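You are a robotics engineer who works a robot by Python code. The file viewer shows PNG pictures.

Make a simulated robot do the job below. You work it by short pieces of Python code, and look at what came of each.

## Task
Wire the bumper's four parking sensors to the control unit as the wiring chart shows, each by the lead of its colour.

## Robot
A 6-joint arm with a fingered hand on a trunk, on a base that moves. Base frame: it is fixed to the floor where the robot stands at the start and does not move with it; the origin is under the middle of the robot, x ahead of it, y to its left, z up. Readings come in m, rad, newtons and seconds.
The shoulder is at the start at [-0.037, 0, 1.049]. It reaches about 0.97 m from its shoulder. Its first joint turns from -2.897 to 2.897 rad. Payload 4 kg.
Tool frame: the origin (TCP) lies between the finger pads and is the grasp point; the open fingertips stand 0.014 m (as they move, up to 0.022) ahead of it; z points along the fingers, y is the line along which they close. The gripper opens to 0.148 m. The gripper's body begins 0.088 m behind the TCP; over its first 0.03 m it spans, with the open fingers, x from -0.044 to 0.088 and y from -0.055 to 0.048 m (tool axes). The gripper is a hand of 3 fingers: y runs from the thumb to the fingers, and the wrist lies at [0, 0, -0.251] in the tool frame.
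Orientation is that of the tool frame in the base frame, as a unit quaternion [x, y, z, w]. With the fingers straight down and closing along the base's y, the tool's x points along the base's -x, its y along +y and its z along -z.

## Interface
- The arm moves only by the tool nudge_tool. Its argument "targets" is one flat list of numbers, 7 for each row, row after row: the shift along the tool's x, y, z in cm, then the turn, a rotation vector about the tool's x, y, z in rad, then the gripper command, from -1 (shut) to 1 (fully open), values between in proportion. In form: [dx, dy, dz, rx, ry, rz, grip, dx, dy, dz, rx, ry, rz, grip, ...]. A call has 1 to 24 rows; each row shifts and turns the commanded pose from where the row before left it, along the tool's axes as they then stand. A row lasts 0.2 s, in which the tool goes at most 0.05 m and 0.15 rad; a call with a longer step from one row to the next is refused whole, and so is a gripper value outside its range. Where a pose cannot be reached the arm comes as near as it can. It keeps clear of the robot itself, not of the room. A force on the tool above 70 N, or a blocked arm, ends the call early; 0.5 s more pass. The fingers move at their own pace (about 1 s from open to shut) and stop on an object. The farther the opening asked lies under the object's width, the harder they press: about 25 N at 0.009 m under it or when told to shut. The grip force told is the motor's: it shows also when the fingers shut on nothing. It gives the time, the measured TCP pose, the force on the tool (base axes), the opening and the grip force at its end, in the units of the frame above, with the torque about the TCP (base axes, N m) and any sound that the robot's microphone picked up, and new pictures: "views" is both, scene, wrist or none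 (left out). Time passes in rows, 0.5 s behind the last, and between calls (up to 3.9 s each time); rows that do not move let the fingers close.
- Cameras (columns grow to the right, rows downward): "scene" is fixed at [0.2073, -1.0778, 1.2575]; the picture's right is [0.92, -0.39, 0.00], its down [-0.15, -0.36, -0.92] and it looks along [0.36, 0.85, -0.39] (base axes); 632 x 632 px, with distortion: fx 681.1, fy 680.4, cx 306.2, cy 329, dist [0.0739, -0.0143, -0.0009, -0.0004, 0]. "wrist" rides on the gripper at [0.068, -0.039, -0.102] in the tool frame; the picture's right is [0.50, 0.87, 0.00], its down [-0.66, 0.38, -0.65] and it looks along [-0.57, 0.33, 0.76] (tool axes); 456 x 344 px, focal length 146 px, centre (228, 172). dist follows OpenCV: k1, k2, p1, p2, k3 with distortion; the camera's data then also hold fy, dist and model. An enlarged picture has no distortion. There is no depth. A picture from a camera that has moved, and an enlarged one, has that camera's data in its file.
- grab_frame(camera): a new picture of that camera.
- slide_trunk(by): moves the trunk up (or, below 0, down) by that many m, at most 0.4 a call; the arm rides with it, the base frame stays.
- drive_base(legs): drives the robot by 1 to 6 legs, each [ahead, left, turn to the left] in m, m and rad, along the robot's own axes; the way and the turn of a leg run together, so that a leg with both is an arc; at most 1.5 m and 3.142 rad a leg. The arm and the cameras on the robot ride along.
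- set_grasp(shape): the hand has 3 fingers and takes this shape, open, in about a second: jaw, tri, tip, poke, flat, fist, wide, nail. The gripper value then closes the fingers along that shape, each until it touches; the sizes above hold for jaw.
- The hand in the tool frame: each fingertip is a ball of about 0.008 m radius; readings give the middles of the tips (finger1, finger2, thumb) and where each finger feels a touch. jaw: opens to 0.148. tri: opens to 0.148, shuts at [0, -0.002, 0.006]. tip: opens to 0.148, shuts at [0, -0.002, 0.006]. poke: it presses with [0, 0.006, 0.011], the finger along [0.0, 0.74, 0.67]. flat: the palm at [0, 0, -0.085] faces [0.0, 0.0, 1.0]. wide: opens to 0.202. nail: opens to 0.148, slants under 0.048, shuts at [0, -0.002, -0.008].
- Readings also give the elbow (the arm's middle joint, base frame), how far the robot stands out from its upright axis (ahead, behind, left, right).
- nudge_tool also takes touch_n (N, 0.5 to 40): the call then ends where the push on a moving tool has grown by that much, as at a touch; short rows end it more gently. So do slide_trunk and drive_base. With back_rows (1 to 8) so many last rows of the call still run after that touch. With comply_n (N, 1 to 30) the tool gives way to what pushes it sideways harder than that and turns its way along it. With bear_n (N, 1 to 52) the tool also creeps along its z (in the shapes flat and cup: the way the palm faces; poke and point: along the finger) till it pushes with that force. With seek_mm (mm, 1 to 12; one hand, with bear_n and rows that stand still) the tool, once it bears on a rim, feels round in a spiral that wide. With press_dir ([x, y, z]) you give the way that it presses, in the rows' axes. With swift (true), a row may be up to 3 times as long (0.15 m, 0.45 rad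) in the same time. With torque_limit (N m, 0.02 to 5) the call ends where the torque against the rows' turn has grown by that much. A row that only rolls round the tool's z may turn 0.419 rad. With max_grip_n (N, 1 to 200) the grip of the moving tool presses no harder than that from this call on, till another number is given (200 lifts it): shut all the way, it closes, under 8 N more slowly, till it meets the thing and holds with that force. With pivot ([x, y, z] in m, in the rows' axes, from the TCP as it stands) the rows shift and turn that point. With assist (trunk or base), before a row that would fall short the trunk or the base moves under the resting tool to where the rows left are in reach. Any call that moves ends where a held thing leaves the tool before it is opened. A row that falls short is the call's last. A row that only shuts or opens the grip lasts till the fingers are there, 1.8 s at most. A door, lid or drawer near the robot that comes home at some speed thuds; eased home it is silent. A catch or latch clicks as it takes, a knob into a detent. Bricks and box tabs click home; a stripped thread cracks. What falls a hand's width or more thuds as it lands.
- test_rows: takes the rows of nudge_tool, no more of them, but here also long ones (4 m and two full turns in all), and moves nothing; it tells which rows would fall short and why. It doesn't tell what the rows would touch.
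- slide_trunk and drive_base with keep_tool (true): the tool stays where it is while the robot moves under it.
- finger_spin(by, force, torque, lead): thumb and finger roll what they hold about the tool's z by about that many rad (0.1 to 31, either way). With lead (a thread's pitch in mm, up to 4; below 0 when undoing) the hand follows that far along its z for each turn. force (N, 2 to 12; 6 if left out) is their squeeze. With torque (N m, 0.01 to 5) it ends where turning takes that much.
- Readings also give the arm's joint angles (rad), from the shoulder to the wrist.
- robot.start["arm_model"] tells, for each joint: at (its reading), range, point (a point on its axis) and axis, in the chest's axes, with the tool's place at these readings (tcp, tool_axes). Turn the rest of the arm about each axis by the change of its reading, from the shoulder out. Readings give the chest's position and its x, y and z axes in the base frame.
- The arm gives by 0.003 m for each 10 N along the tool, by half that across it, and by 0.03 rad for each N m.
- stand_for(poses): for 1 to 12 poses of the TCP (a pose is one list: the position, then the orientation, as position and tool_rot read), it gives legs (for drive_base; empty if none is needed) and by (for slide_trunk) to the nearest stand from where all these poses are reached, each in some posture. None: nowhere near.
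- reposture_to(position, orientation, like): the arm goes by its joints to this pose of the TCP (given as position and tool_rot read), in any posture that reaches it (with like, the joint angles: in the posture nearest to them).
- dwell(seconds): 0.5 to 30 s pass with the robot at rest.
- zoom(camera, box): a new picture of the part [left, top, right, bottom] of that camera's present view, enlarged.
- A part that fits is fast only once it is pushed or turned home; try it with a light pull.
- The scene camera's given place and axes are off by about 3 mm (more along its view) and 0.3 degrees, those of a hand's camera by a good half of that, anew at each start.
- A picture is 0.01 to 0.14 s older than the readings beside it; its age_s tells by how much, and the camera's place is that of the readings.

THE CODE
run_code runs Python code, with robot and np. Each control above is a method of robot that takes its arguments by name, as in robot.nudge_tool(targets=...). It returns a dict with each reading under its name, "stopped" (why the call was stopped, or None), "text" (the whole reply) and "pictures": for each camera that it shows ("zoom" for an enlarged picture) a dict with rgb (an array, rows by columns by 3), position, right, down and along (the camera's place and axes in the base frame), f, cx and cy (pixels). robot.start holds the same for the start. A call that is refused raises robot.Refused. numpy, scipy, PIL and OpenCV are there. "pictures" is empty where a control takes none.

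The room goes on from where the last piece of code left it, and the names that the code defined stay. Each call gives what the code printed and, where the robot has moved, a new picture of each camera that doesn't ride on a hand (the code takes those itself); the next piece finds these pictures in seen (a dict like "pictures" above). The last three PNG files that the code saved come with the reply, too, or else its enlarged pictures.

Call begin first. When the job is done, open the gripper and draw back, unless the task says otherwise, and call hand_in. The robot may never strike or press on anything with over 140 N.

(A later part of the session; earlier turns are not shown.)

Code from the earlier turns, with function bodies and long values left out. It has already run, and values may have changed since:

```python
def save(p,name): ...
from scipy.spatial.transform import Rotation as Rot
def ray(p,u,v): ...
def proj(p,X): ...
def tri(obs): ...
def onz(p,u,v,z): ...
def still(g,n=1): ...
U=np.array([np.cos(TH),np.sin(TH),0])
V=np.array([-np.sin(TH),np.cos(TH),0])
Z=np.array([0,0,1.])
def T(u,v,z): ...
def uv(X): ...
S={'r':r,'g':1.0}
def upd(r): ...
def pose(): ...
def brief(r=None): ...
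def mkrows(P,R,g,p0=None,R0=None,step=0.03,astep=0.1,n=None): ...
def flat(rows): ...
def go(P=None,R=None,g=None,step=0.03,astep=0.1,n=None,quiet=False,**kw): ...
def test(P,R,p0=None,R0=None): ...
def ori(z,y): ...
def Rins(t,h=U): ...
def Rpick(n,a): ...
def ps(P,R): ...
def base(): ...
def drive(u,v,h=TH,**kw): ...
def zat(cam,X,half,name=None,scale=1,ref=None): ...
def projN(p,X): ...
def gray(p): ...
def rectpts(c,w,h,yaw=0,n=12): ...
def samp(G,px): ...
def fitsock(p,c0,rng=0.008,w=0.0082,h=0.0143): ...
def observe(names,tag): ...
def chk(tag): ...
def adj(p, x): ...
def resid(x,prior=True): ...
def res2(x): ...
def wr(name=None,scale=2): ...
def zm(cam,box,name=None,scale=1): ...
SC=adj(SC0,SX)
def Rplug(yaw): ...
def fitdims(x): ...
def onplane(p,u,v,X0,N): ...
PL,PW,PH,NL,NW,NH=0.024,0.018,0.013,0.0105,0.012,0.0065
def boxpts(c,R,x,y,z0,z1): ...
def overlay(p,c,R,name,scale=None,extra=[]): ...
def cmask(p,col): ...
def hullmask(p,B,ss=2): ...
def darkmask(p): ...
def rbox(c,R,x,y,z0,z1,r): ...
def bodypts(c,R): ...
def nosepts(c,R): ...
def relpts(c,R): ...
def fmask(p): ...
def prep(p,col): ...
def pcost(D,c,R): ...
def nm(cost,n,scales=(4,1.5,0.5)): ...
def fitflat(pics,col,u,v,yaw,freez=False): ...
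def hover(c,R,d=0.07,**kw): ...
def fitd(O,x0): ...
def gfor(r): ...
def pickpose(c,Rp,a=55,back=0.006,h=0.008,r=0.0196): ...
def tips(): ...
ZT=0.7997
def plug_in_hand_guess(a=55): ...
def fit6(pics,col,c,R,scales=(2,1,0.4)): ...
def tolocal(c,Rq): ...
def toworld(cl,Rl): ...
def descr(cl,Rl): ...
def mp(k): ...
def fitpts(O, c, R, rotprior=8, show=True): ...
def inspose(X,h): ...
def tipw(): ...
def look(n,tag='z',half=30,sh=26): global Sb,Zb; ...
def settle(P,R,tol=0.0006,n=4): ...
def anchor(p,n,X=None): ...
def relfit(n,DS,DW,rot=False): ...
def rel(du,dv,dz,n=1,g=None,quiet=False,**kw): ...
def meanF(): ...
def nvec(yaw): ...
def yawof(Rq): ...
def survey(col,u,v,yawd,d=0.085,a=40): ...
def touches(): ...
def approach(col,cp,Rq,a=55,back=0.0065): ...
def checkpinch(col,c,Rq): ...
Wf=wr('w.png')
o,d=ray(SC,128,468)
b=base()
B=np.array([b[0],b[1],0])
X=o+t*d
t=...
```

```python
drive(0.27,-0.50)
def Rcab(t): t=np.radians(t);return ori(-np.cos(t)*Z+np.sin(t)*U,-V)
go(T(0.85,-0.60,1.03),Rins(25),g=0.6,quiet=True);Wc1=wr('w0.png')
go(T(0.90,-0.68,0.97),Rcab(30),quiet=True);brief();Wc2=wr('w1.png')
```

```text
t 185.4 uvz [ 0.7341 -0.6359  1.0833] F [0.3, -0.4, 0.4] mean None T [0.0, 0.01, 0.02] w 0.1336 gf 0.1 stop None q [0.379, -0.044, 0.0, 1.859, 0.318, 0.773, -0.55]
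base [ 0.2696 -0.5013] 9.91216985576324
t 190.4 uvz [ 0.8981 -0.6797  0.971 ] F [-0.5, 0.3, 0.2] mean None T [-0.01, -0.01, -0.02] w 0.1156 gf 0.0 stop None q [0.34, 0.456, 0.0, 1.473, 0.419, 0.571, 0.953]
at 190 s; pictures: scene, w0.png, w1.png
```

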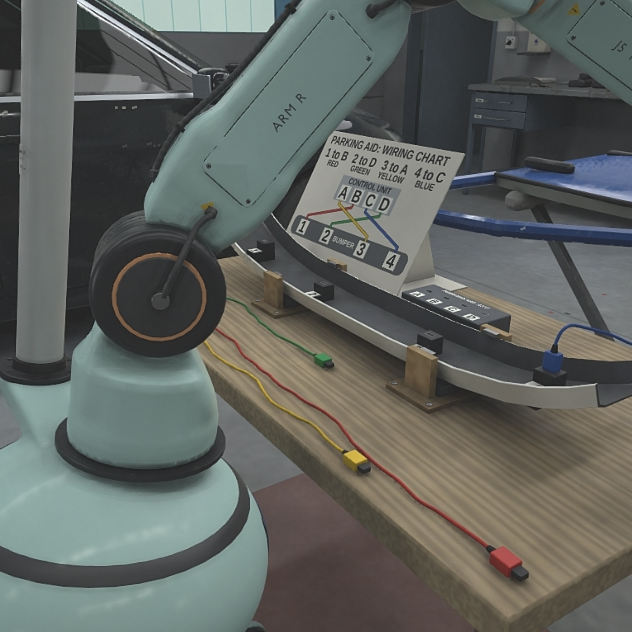

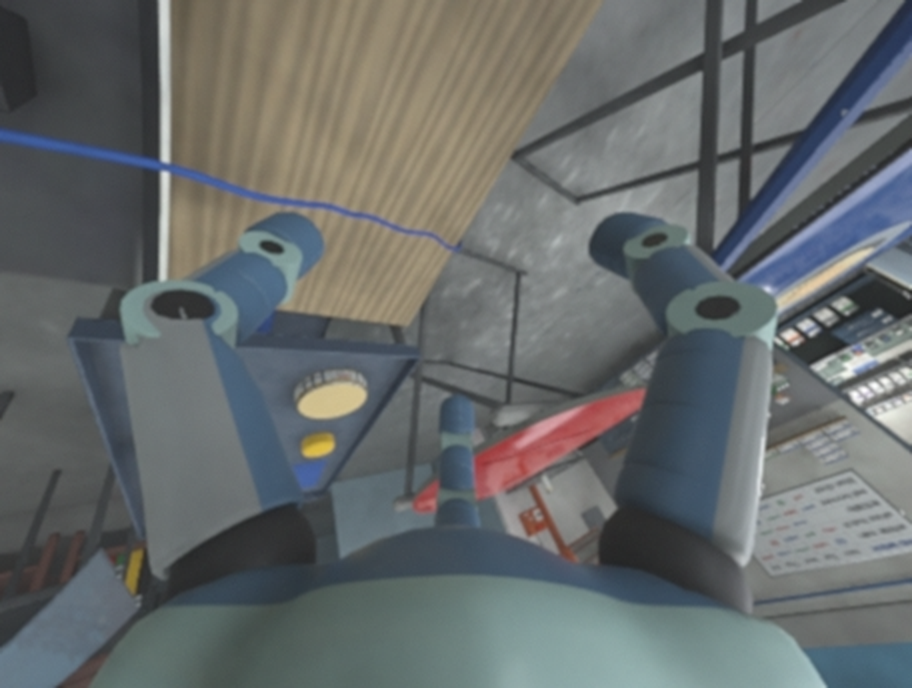

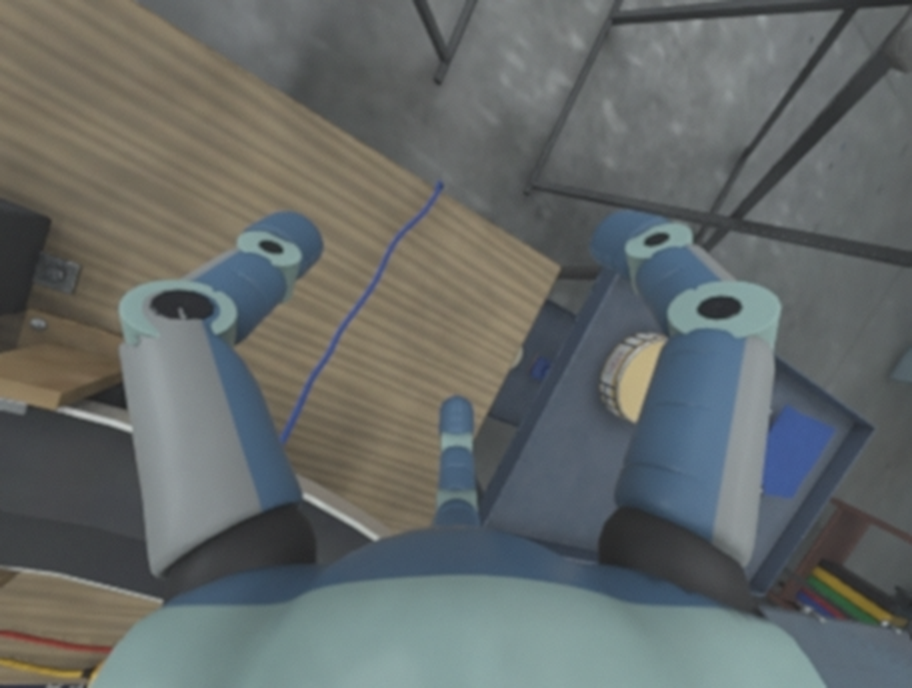

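```python
def curve3d(pa,A,pb,B,s=2):
    B=np.array(B,float)/s;out=[]
    Bd=np.vstack([np.linspace(B[i],B[i+1],40) for i in range(len(B)-1)])
    for a in A:
        o,d=ray(pa,a[0]/s,a[1]/s);ts=np.arange(0.05,1.5,0.0005);X=o+ts[:,None]*d
        ok=(X-pb['position'])@pb['along']>0.02;X=X[ok];q=projN(pb,X)
        dist=np.linalg.norm(q[:,None]-Bd[None],axis=2).min(1);i=dist.argmin();out.append(X[i]);print(a,uv(X[i]),dist[i].round(2))
    return out
C3=curve3d(Wc2,[(441,186),(420,216),(397,240),(375,281),(340,331),(310,382),(287,435)],Wc1,[(0,135),(160,165),(255,196),(320,205),(375,218),(400,230),(430,235),(458,249)])
go(T(1.0,-0.70,0.95),Rcab(38),quiet=True);brief();Wc3=wr('w1.png')
zat('wrist',T(1.0,-0.665,0.68),50,'z0.png',2)
```

```text
(441, 186) [ 0.9982 -0.6617  0.8088] 1.0
(420, 216) [ 0.9632 -0.6549  0.8232] 0.13
(397, 240) [ 0.9341 -0.6453  0.8409] 0.1
(375, 281) [ 0.8975 -0.6424  0.8569] 0.04
(340, 331) [ 0.8553 -0.6342  0.8735] 0.13
(310, 382) [ 0.8195 -0.6302  0.8906] 0.13
(287, 435) [ 0.7868 -0.6308  0.9037] 0.27
t 191.7 uvz [ 1.0028 -0.6989  0.9483] F [1.0, -0.6, 0.3] mean None T [0.0, 0.0, -0.01] w 0.1156 gf 0.1 stop None q [0.321, 0.721, 0.0, 1.096, 0.447, 0.562, 0.963]
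at 192 s; pictures: scene, w1.png, z0.png
```

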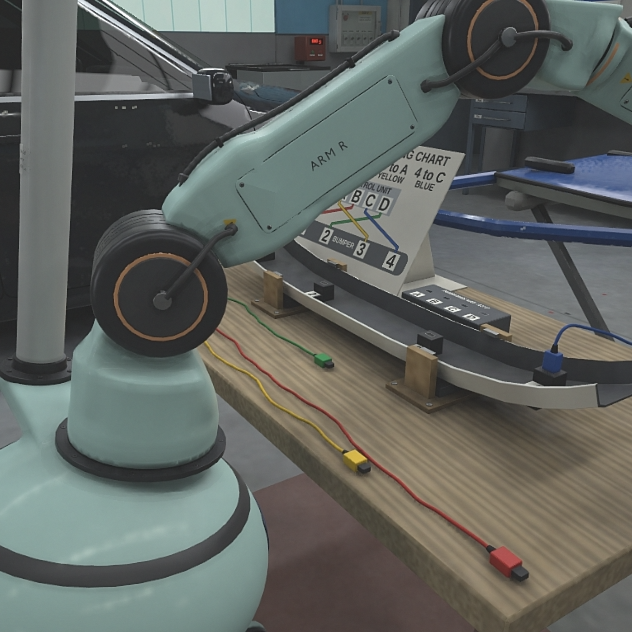

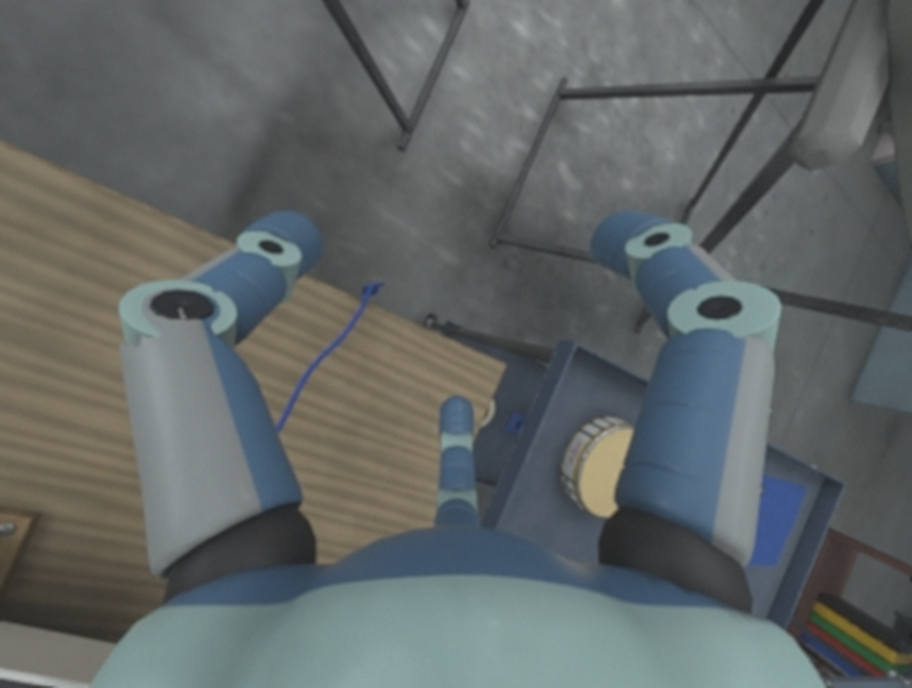

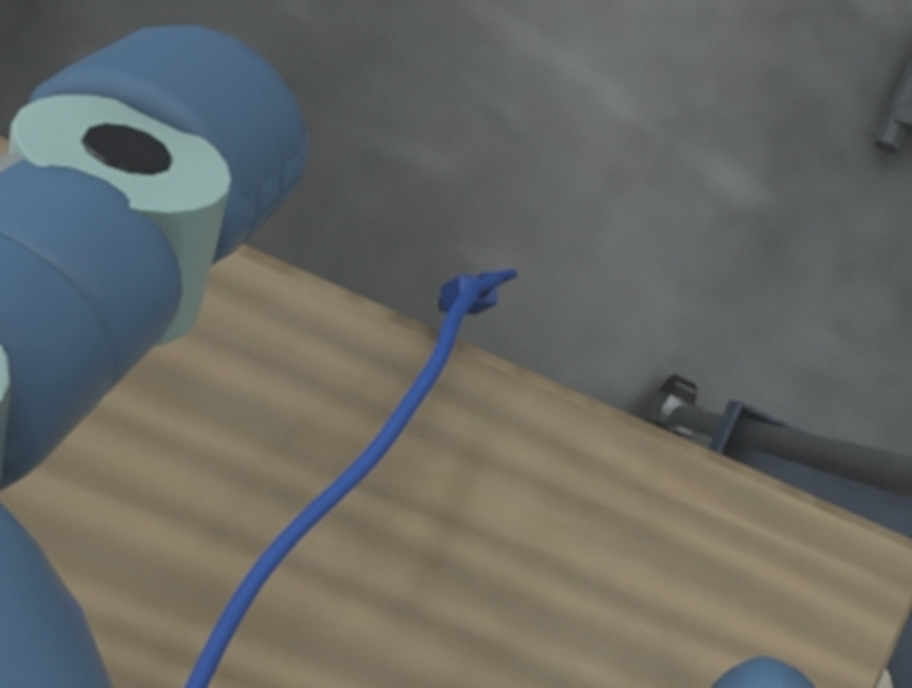

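```python
Xc=T(0.945,-0.649,0.834)
Rg=Rot.from_rotvec([0,0,np.radians(-9)])*Rcab(17)
Pg=Xc+Rg.apply([0,0.002,0.005])
print(test(Pg,Rg))
go(Pg+[0,0,0.07],Rg,g=gfor(0.035),quiet=True)
go(Pg,Rg,step=0.008,touch_n=4)
zat('wrist',Pg,70,'z0.png',2)
rel(0,0,0,4,g=-1,max_grip_n=12);print(S['r']['fingertips'])
zat('wrist',Pg,70,'z1.png',2)
```

```text
every row is in reach
fingertips at the last pose, as now bent (base frame): [[1.103, -0.509, 0.842], [0.993, -0.511, 0.807], [1.045, -0.409, 0.825]]
t 196.1 uvz [ 0.9455 -0.6503  0.8294] F [-0.4, 0.1, 0.5] mean None T [0.02, 0.03, 0.03] w 0.0552 gf 0.0 stop None q [0.218, 0.833, 0.0, 1.105, 0.091, 0.731, 1.457]
   err mm [-0.7685  0.7926  0.1815] deg 0.33
t 199.5 uvz [ 0.9455 -0.6504  0.8295] F [0.4, 1.1, -0.7] mean [0.08, 0.04, 0.07] T [-0.02, -0.03, -0.02] w 0.011 gf 12.1 stop None q [0.218, 0.831, 0.0, 1.105, 0.091, 0.73, 1.457]
   moved mm [-0.0175 -0.0985  0.1   ]
[[0.0127, 0.0082, 0.0031], [-0.0109, 0.0059, 0.0028], [0.0001, 0.001, 0.0023]]
at 200 s; pictures: scene, z0.png, z1.png
```

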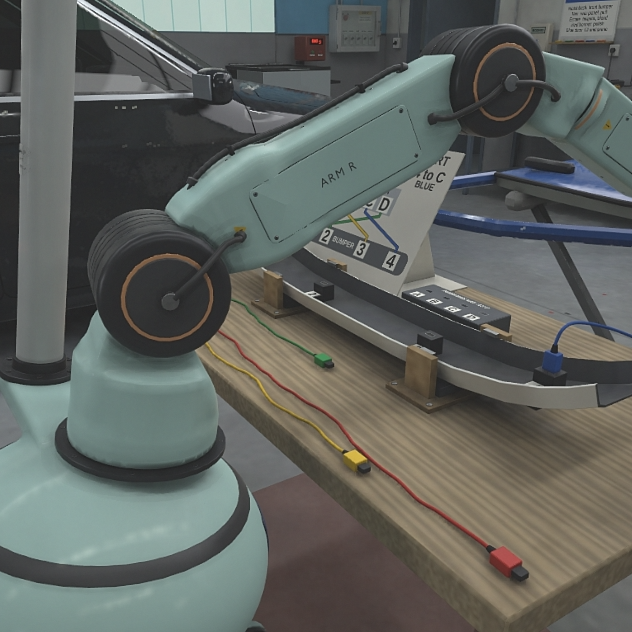

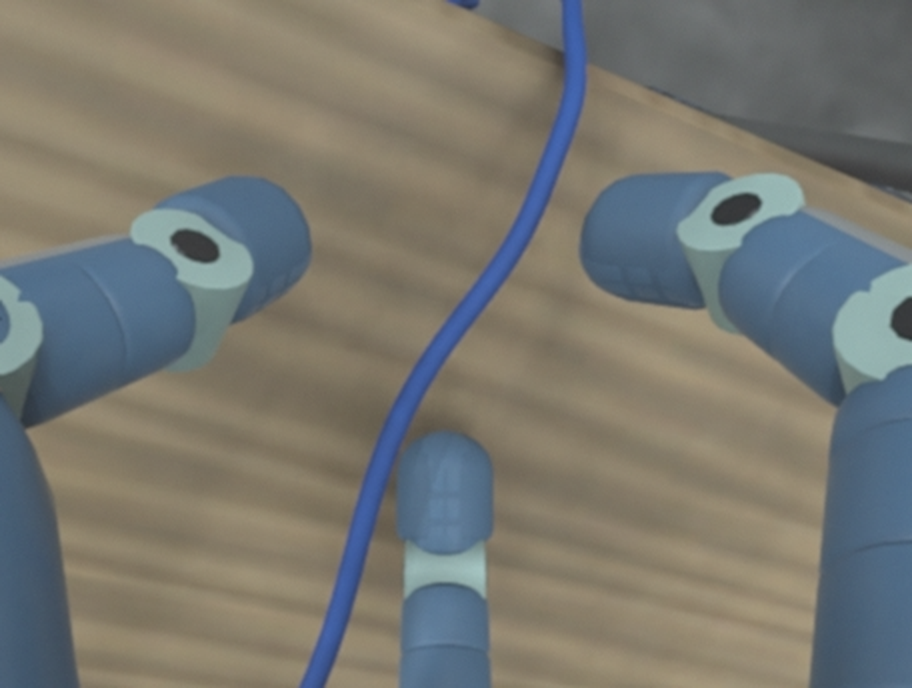

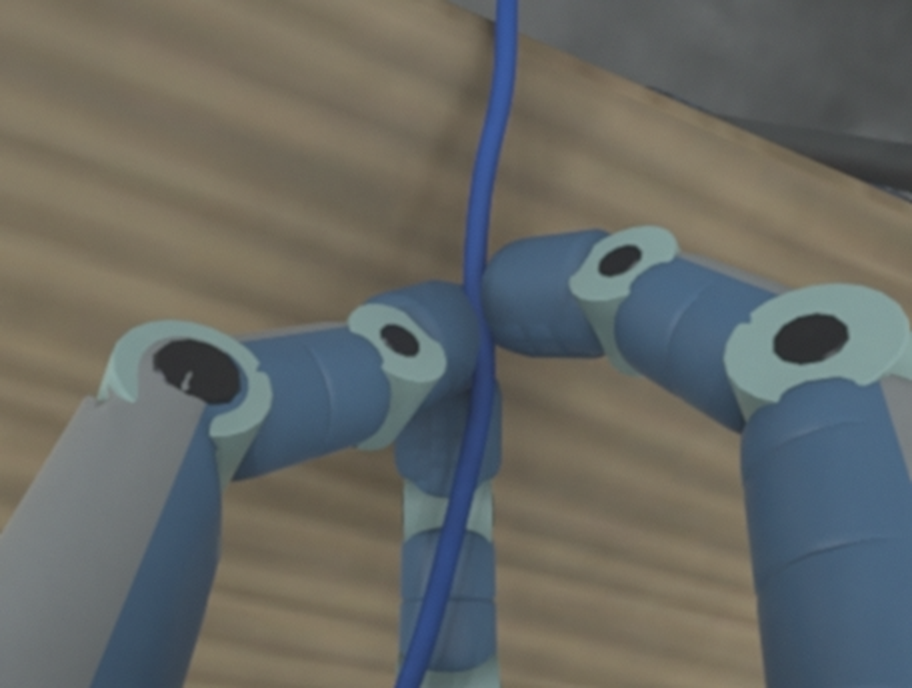

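```python
def Rc2(t): return Rot.from_rotvec([0,0,np.radians(-9)])*Rcab(t)
for P,t in [(T(0.945,-0.645,0.93),25),(T(0.92,-0.635,1.03),33),(T(0.87,-0.62,1.12),40)]:
    r=go(P,Rc2(t),step=0.01,touch_n=4)
    if r['stopped']:break
print(S['r']['fingertips']);wr('w.png')
```

```text
t 208.0 uvz [ 0.9432 -0.6449  0.9296] F [-0.7, -0.5, -0.2] mean None T [-0.02, 0.06, -0.01] w 0.0107 gf 11.4 stop None q [0.216, 0.623, 0.0, 1.243, 0.094, 0.67, 1.459]
   err mm [-1.767 -0.217 -0.4  ] deg 0.42
t 212.8 uvz [ 0.921  -0.6363  1.0291] F [0.0, 0.2, -0.7] mean None T [0.04, 0.01, -0.04] w 0.01 gf 12.1 stop None q [0.223, 0.386, 0.0, 1.424, 0.131, 0.583, 1.424]
   err mm [ 1.1992 -1.0779 -0.9   ] deg 0.34
t 217.5 uvz [ 0.8689 -0.6202  1.1211] F [-0.1, -0.8, -0.5] mean None T [-0.04, -0.02, 0.02] w 0.0097 gf 11.9 stop None q [0.218, 0.122, 0.0, 1.62, 0.136, 0.525, 1.435]
   err mm [-1.0451 -0.3771  1.1   ] deg 0.27
[[0.0127, 0.0082, 0.0031], [-0.0109, 0.0059, 0.0028], [-0.0002, 0.0012, 0.0032]]
at 218 s; pictures: scene, w.png
```

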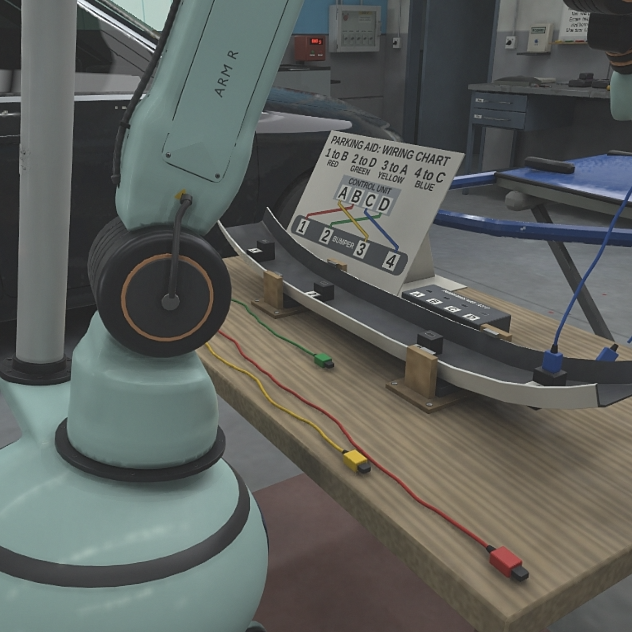

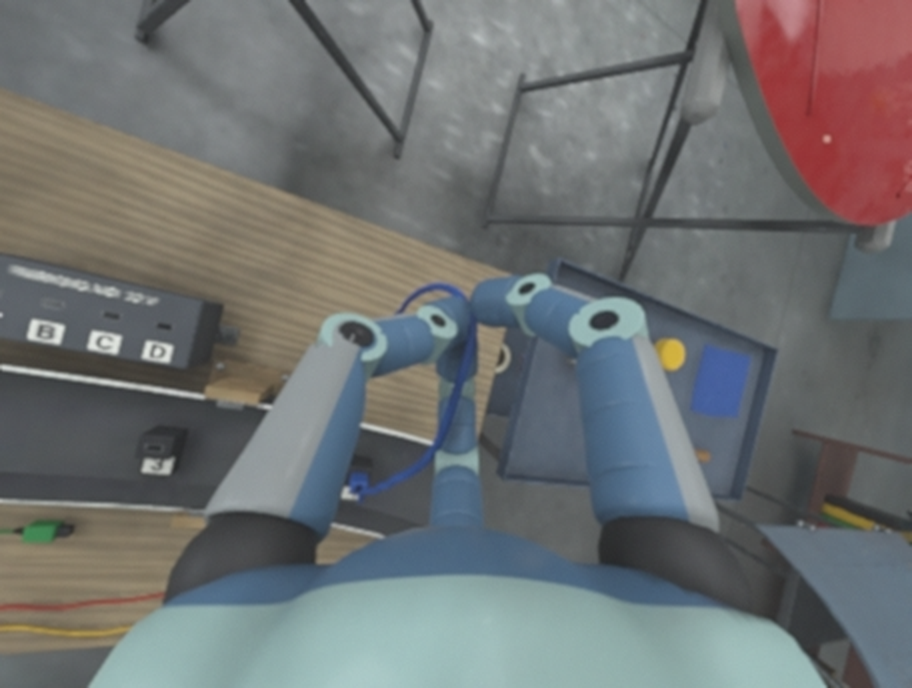

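```python
for P,t in [(T(0.80,-0.59,1.175),42),(T(0.74,-0.56,1.195),42)]:
    r=go(P,Rc2(t),step=0.01,touch_n=3)
    if r['stopped']:break
zm('scene',[332,100,632,400],'z0.png');Wd=wr('w.png')
```

```text
t 225.6 uvz [ 0.8004 -0.5887  1.175 ] F [0.0, -1.0, 0.3] mean None T [-0.03, 0.0, 0.0] w 0.0097 gf 11.7 stop None q [0.185, -0.113, 0.0, 1.785, 0.084, 0.559, 1.506]
   err mm [0.1311 1.3635 0.    ] deg 0.3
t 228.9 uvz [ 0.74   -0.5607  1.1926] F [-0.1, -1.0, -1.4] mean None T [0.01, -0.04, 0.03] w 0.0096 gf 12.0 stop None q [0.124, -0.29, 0.0, 1.92, -0.007, 0.6, 1.607]
   err mm [ 0.1623 -0.6496 -2.4   ] deg 0.47
at 229 s; pictures: scene, z0.png, w.png
```

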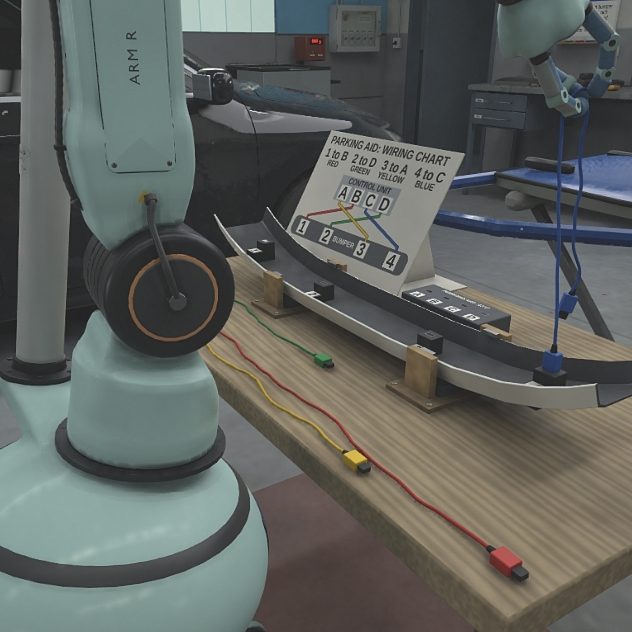

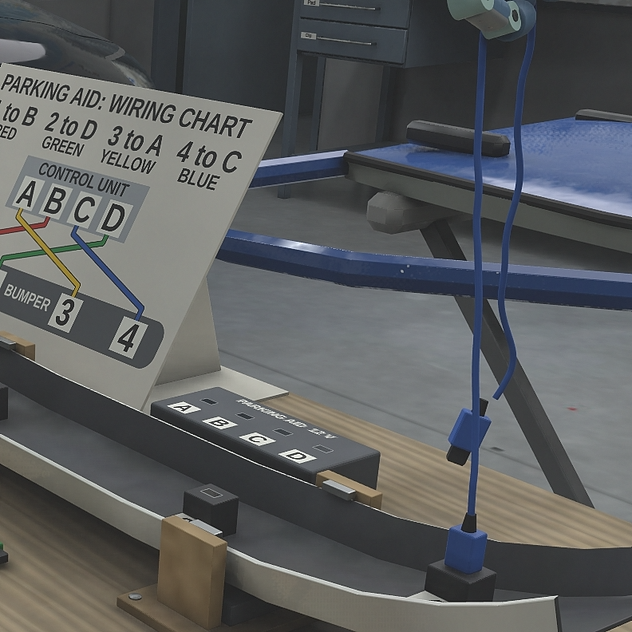

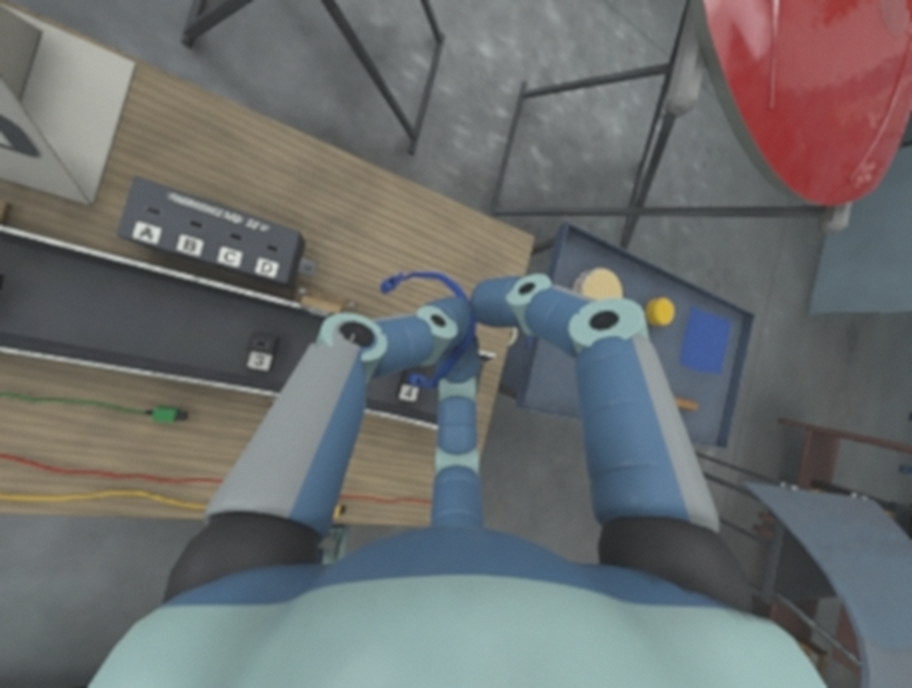

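```python
upd(robot.dwell(seconds=2));brief()
zm('scene',[525,260,625,360],'z0.png')
zm('wrist',[170,120,250,180],'z1.png',2)
```

```text
t 235.2 uvz [ 0.7402 -0.5608  1.1926] F [-0.8, -0.7, -0.9] mean [-0.04, -0.33, -1.45] T [-0.03, -0.04, 0.01] w 0.0096 gf 11.8 stop None q [0.124, -0.29, 0.0, 1.918, -0.007, 0.602, 1.607]
at 236 s; pictures: scene, z0.png, z1.png
```

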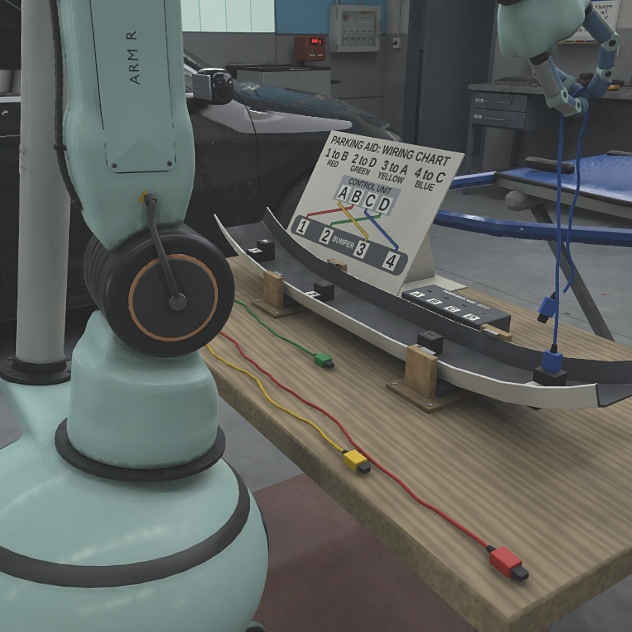

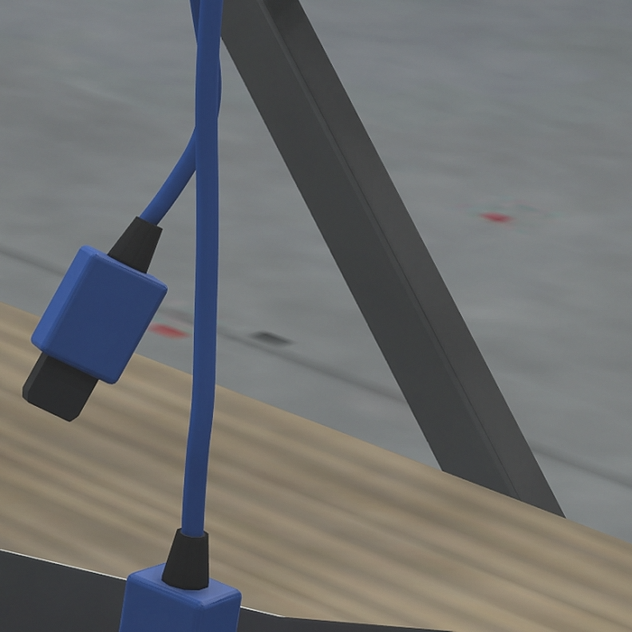

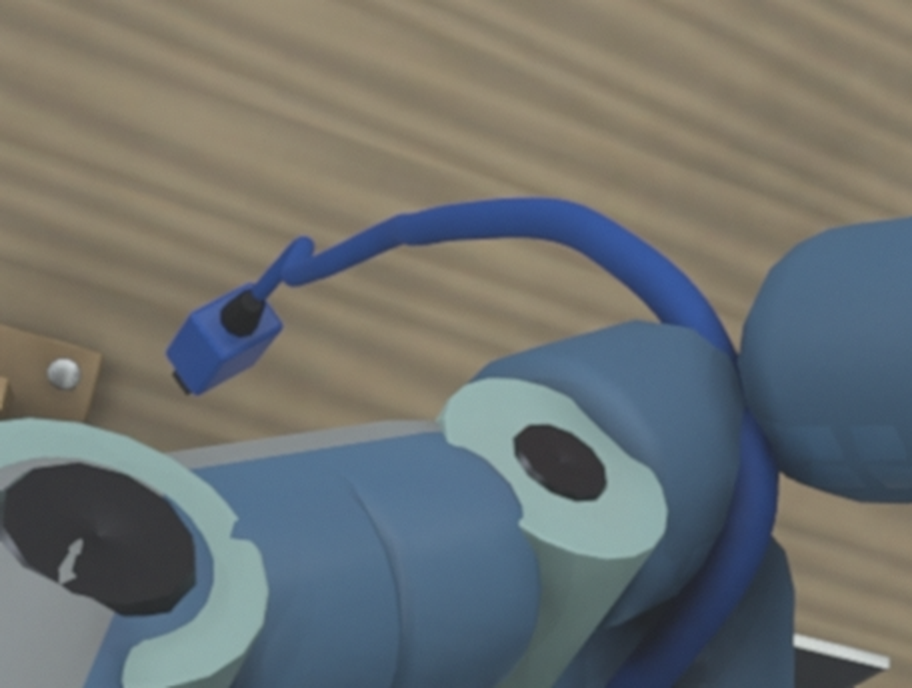

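```python
for P,t in [(T(0.66,-0.565,1.183),32),(T(0.56,-0.57,1.16),22),(T(0.485,-0.57,1.11),12)]:
    r=go(P,Rc2(t),step=0.01,touch_n=3,quiet=True)
    if r['stopped']:break
upd(robot.dwell(seconds=2));brief()
zm('scene',[300,250,600,550],'z0.png');Wd=wr('w.png')
```

```text
t 254.0 uvz [ 0.4851 -0.5707  1.1078] F [2.3, -0.1, -2.1] mean [2.09, -0.26, -2.02] T [0.02, -0.06, -0.03] w 0.0093 gf 11.8 stop None q [0.412, -0.646, 0.0, 2.281, 0.131, 1.136, 1.279]
at 254 s; pictures: scene, z0.png, w.png
```

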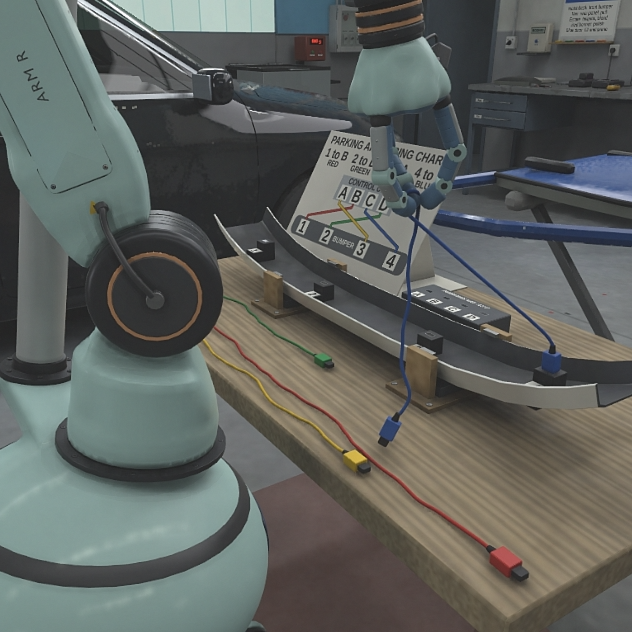

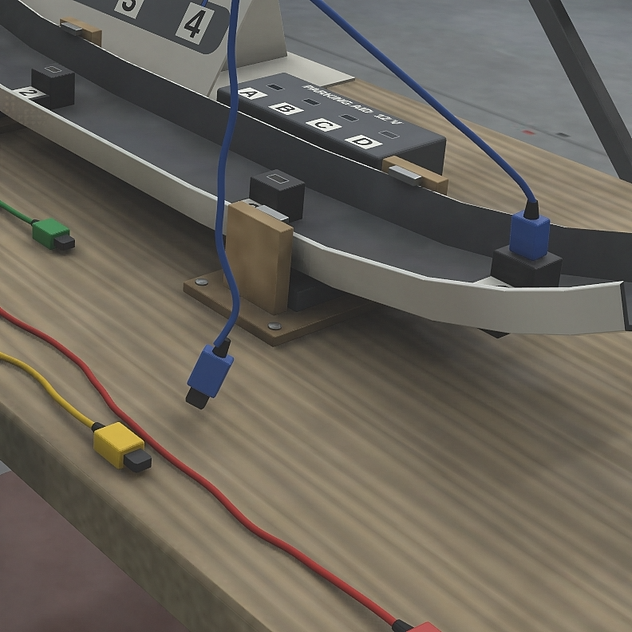

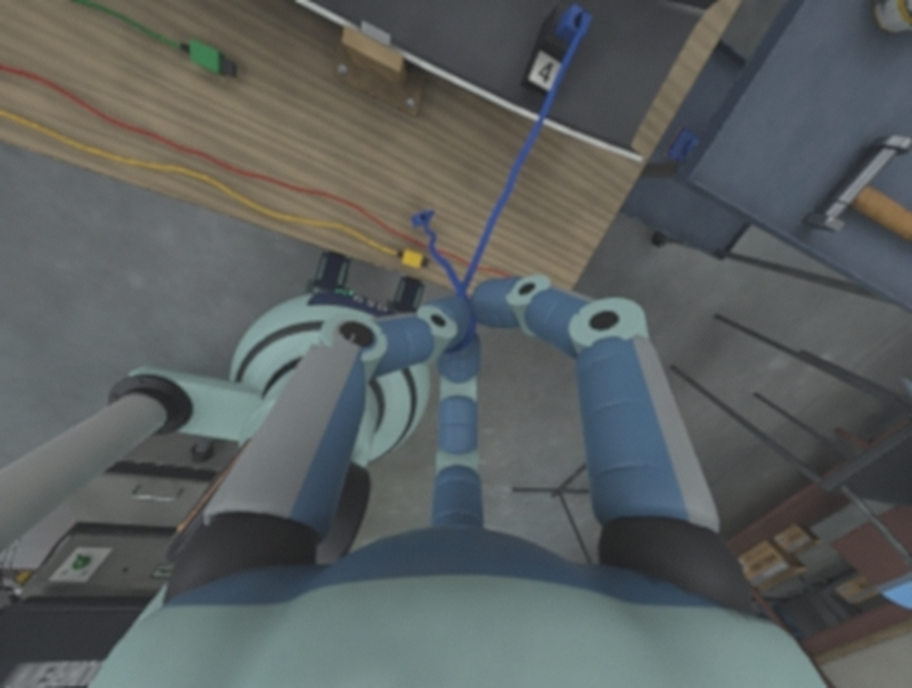

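```python
for P,t in [(T(0.505,-0.56,1.075),12),(T(0.51,-0.64,1.02),12),(T(0.515,-0.73,0.92),12),(T(0.52,-0.75,0.86),12)]:
    r=go(P,Rc2(t),step=0.01,touch_n=4,quiet=True)
    if r['stopped']:break
brief()
zm('scene',[332,300,632,600],'z0.png');Wd=wr('w.png')
```

```text
t 262.7 uvz [ 0.5085 -0.6185  1.0345] F [-0.4, -0.4, 0.3] mean None T [0.02, -0.01, 0.0] w 0.0093 gf 12.0 stop None q [0.555, -0.45, 0.0, 2.375, 0.227, 0.878, 1.059]
   > out of reach, approached as far as the arm can: row 1 (row 1: the arm would meet the robot's body; short by 0.009 m and 0.0 rad)
at 263 s; pictures: scene, z0.png, w.png
```

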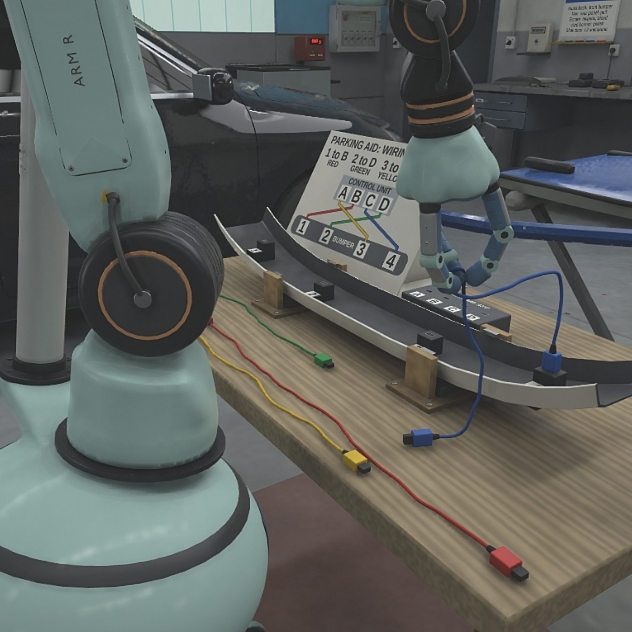

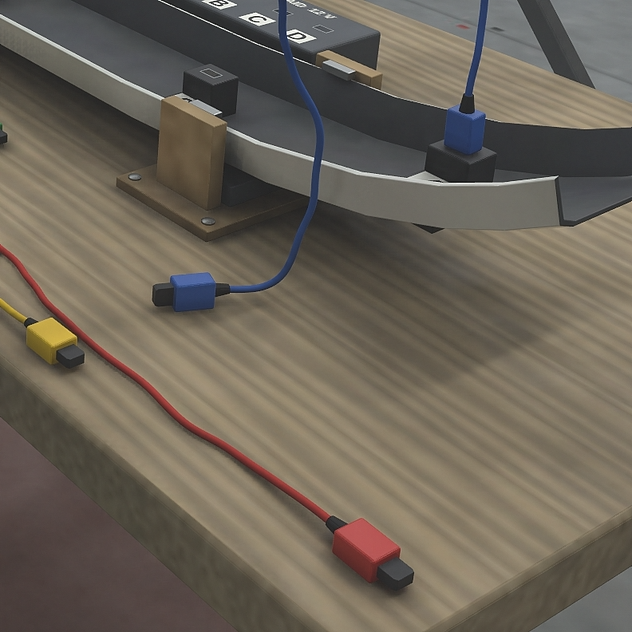

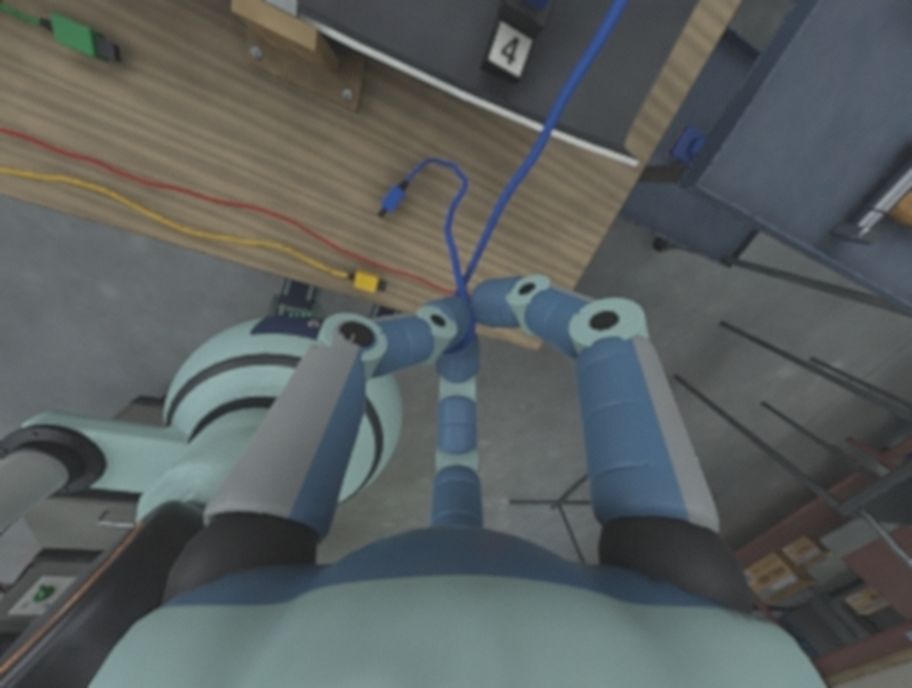

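```python
drive(0.14,-0.48,keep_tool=True)
for P,t in [(T(0.495,-0.70,0.99),12),(T(0.49,-0.76,0.92),12),(T(0.49,-0.78,0.87),12)]:
    r=go(P,Rc2(t),step=0.01,touch_n=4,quiet=True)
    if r['stopped']:break
brief()
zm('scene',[332,300,632,600],'z0.png');Wd=wr('w.png')
```

```text
t 266.0 uvz [ 0.5118 -0.619   1.0368] F [-0.8, 0.4, -0.9] mean None T [0.02, 0.01, 0.0] w 0.0093 gf 12.1 stop None q [0.407, -0.115, 0.0, 2.037, 0.161, 0.855, 1.241]
base [ 0.1458 -0.4781] 9.797578296737077
t 276.8 uvz [ 0.4905 -0.7803  0.8708] F [0.3, 0.3, 0.3] mean None T [0.02, -0.05, -0.02] w 0.0066 gf 12.5 stop None q [0.75, 0.328, 0.0, 2.023, 0.487, 0.536, 0.579]
at 277 s; pictures: scene, z0.png, w.png
```

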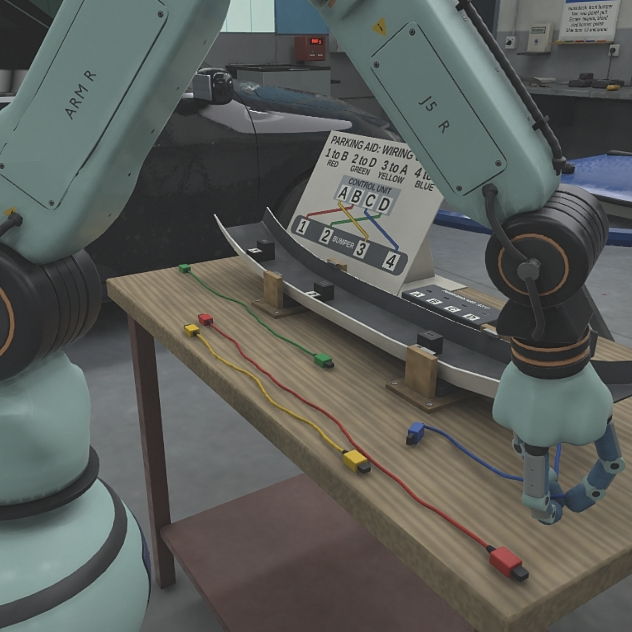

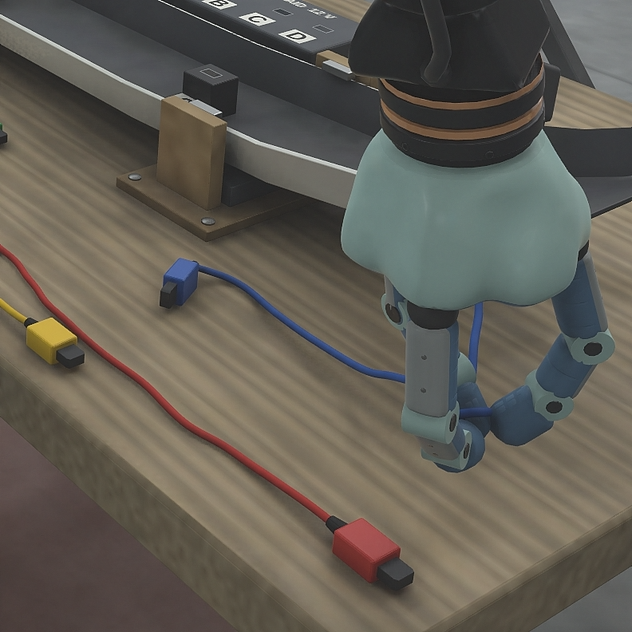

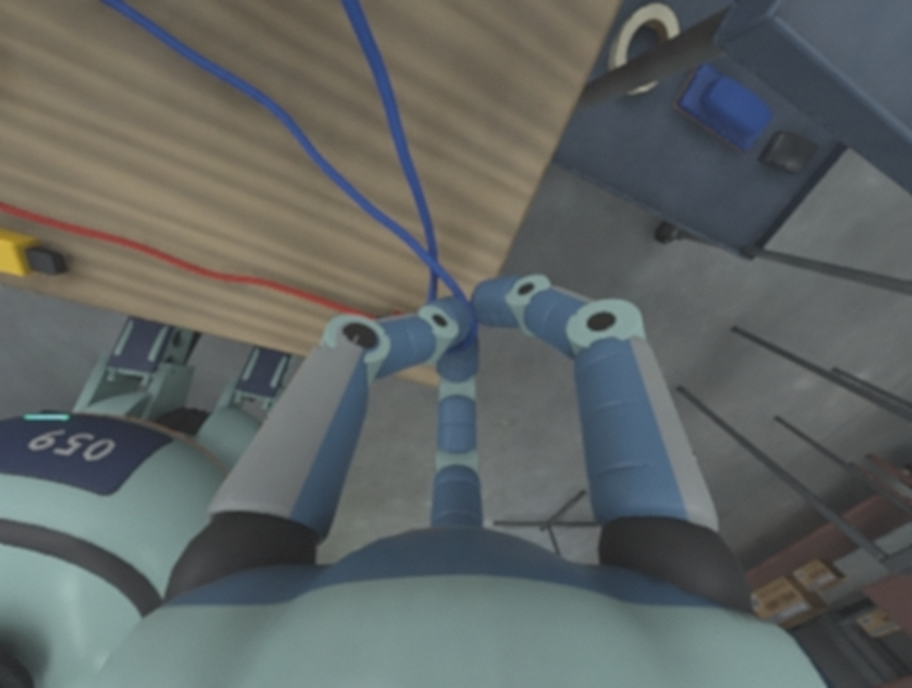

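```python
go(T(0.51,-0.76,0.85),Rot.from_rotvec([0,0,0.3])*Rins(0),step=0.01,astep=0.08,quiet=True)
go(T(0.51,-0.765,0.83),None,step=0.005,touch_n=4);wr('w0.png')
rel(0,0,0,3,g=gfor(0.04),quiet=True)
rel(-20,0,90,10,touch_n=3)
go(T(0.48,-0.60,0.97),Rins(0),g=0.5,quiet=True)
Wd=wr('w1.png');zm('scene',[332,300,632,600],'z0.png')
```

```text
t 284.2 uvz [ 0.5086 -0.765   0.8295] F [0.3, 0.9, 0.8] mean None T [-0.01, -0.01, -0.05] w 0.0061 gf 12.0 stop None q [0.627, 0.473, 0.0, 1.859, 0.166, 0.665, -1.052]
   err mm [-1.3522 -0.1921 -0.5   ] deg 0.16
t 290.6 uvz [ 0.4886 -0.7672  0.92  ] F [-0.7, 0.4, -0.5] mean None T [-0.02, 0.0, -0.05] w 0.0644 gf 0.1 stop None q [0.674, 0.291, 0.0, 1.864, 0.145, 0.845, -1.066]
   moved mm [-20.018   -2.3255  90.5   ]
at 292 s; pictures: scene, w0.png, w1.png, z0.png
```

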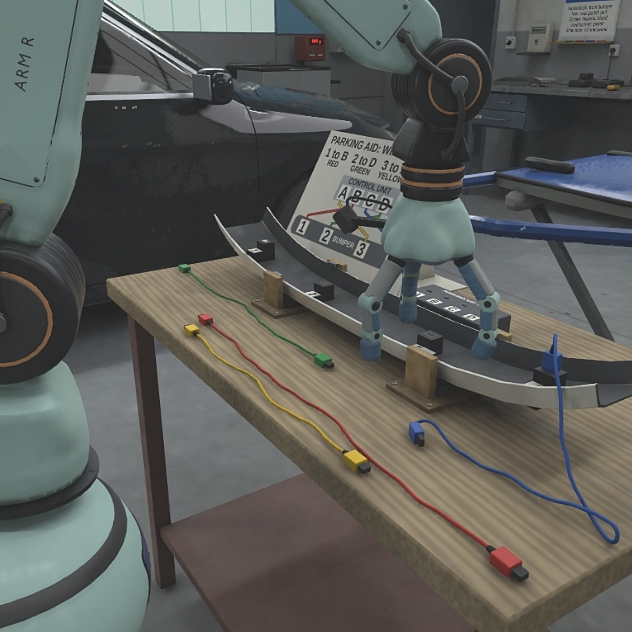

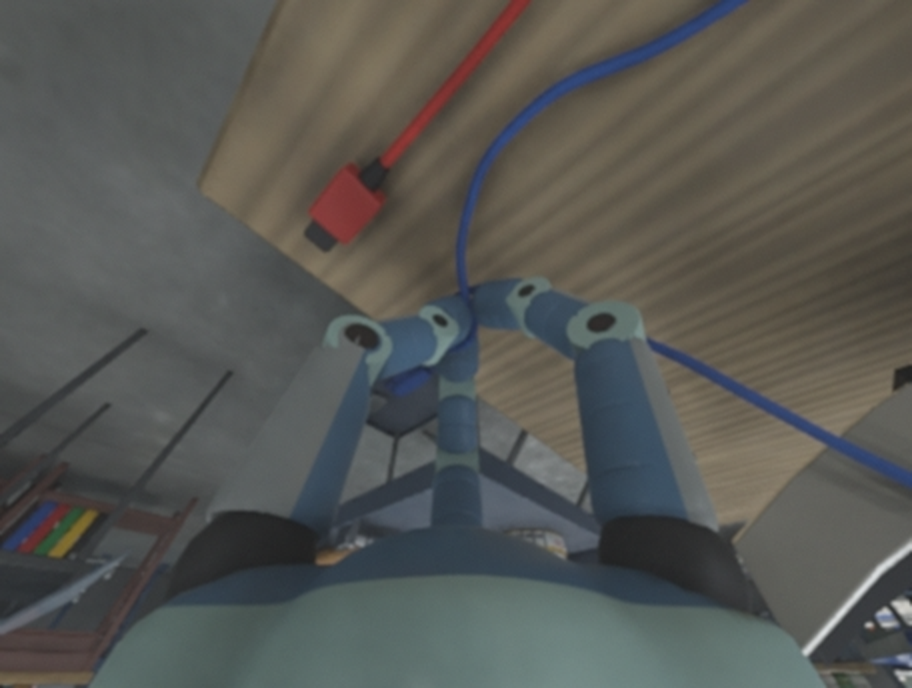

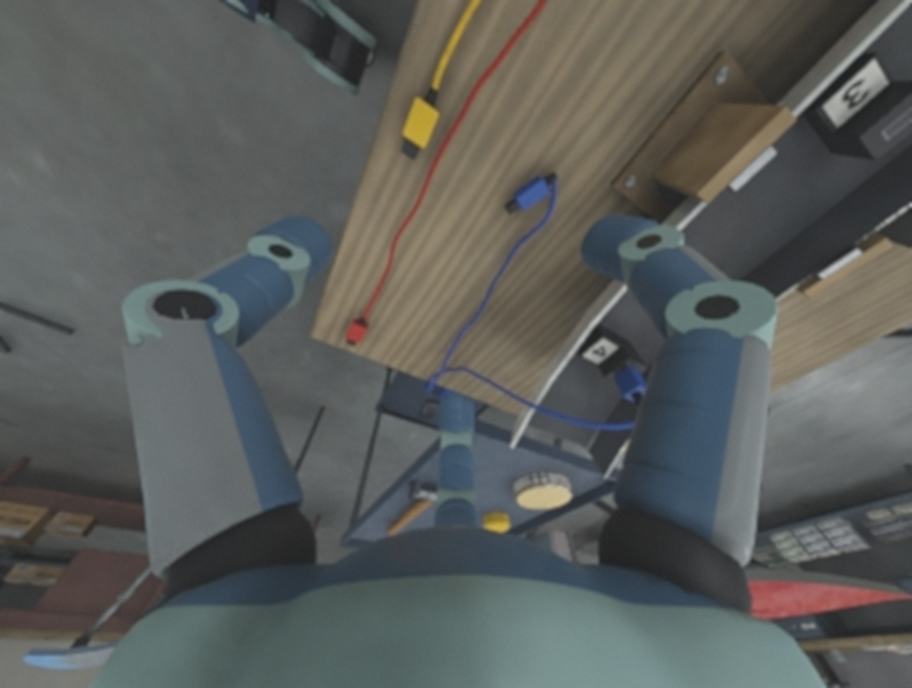

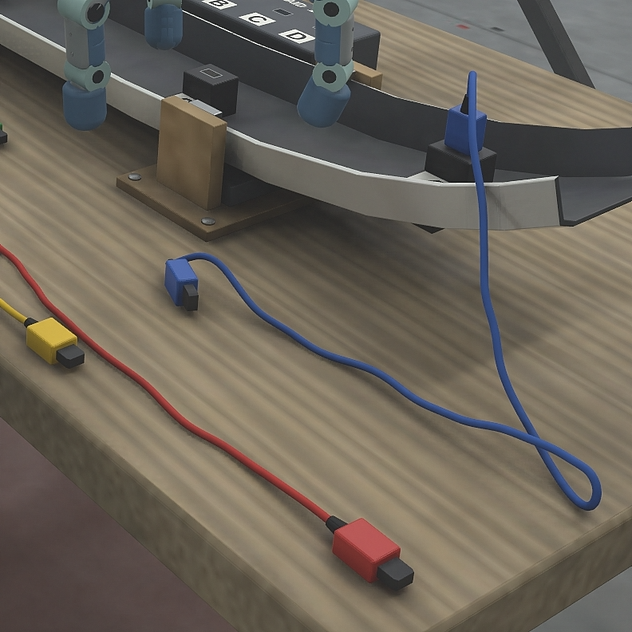

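```python
def Rside(yaw): return Rplug(yaw)*Rot.from_rotvec([0,0,np.pi/2])
def fitside(pics,col,u,v,yaw):
    D=[prep(p,col) for p in pics]
    def mk(x): return T(u+x[0]/1000,v+x[1]/1000,ZT+PW/2),Rside(yaw+np.radians(x[2])*3)
    x=nm(lambda x:pcost(D,*mk(x)),3)
    c,R=mk(x);print(col,uv(c),'yaw',np.degrees(yawof(R)).round(1),'cost',round(pcost(D,c,R),3));return c,R
c0=onz(Wd,531/2,193/2,0.81);print(uv(c0))
Zq=zat('wrist',c0,35)
cp,Rq=fitside([Zq],'blue',*uv(c0)[:2],np.radians(-120));overlay(Zq,cp,Rq,'z0.png')
Sq=zat('scene',c0,52);overlay(Sq,cp,Rq,'z1.png')
for a in [(556,182),(553,212),(519,245),(495,283),(470,325)]: print(uv(onz(Wd,a[0]/2,a[1]/2,0.805)))
```

```text
[ 0.5285 -0.5567  0.81  ]
blue [ 0.5289 -0.5564  0.8087] yaw -115.0 cost -1.241
[ 0.5424 -0.5406  0.805 ]
[ 0.5562 -0.5594  0.805 ]
[ 0.5487 -0.5971  0.805 ]
[ 0.552  -0.6407  0.805 ]
[ 0.558  -0.6987  0.805 ]
at 292 s; pictures: z0.png, z1.png
```

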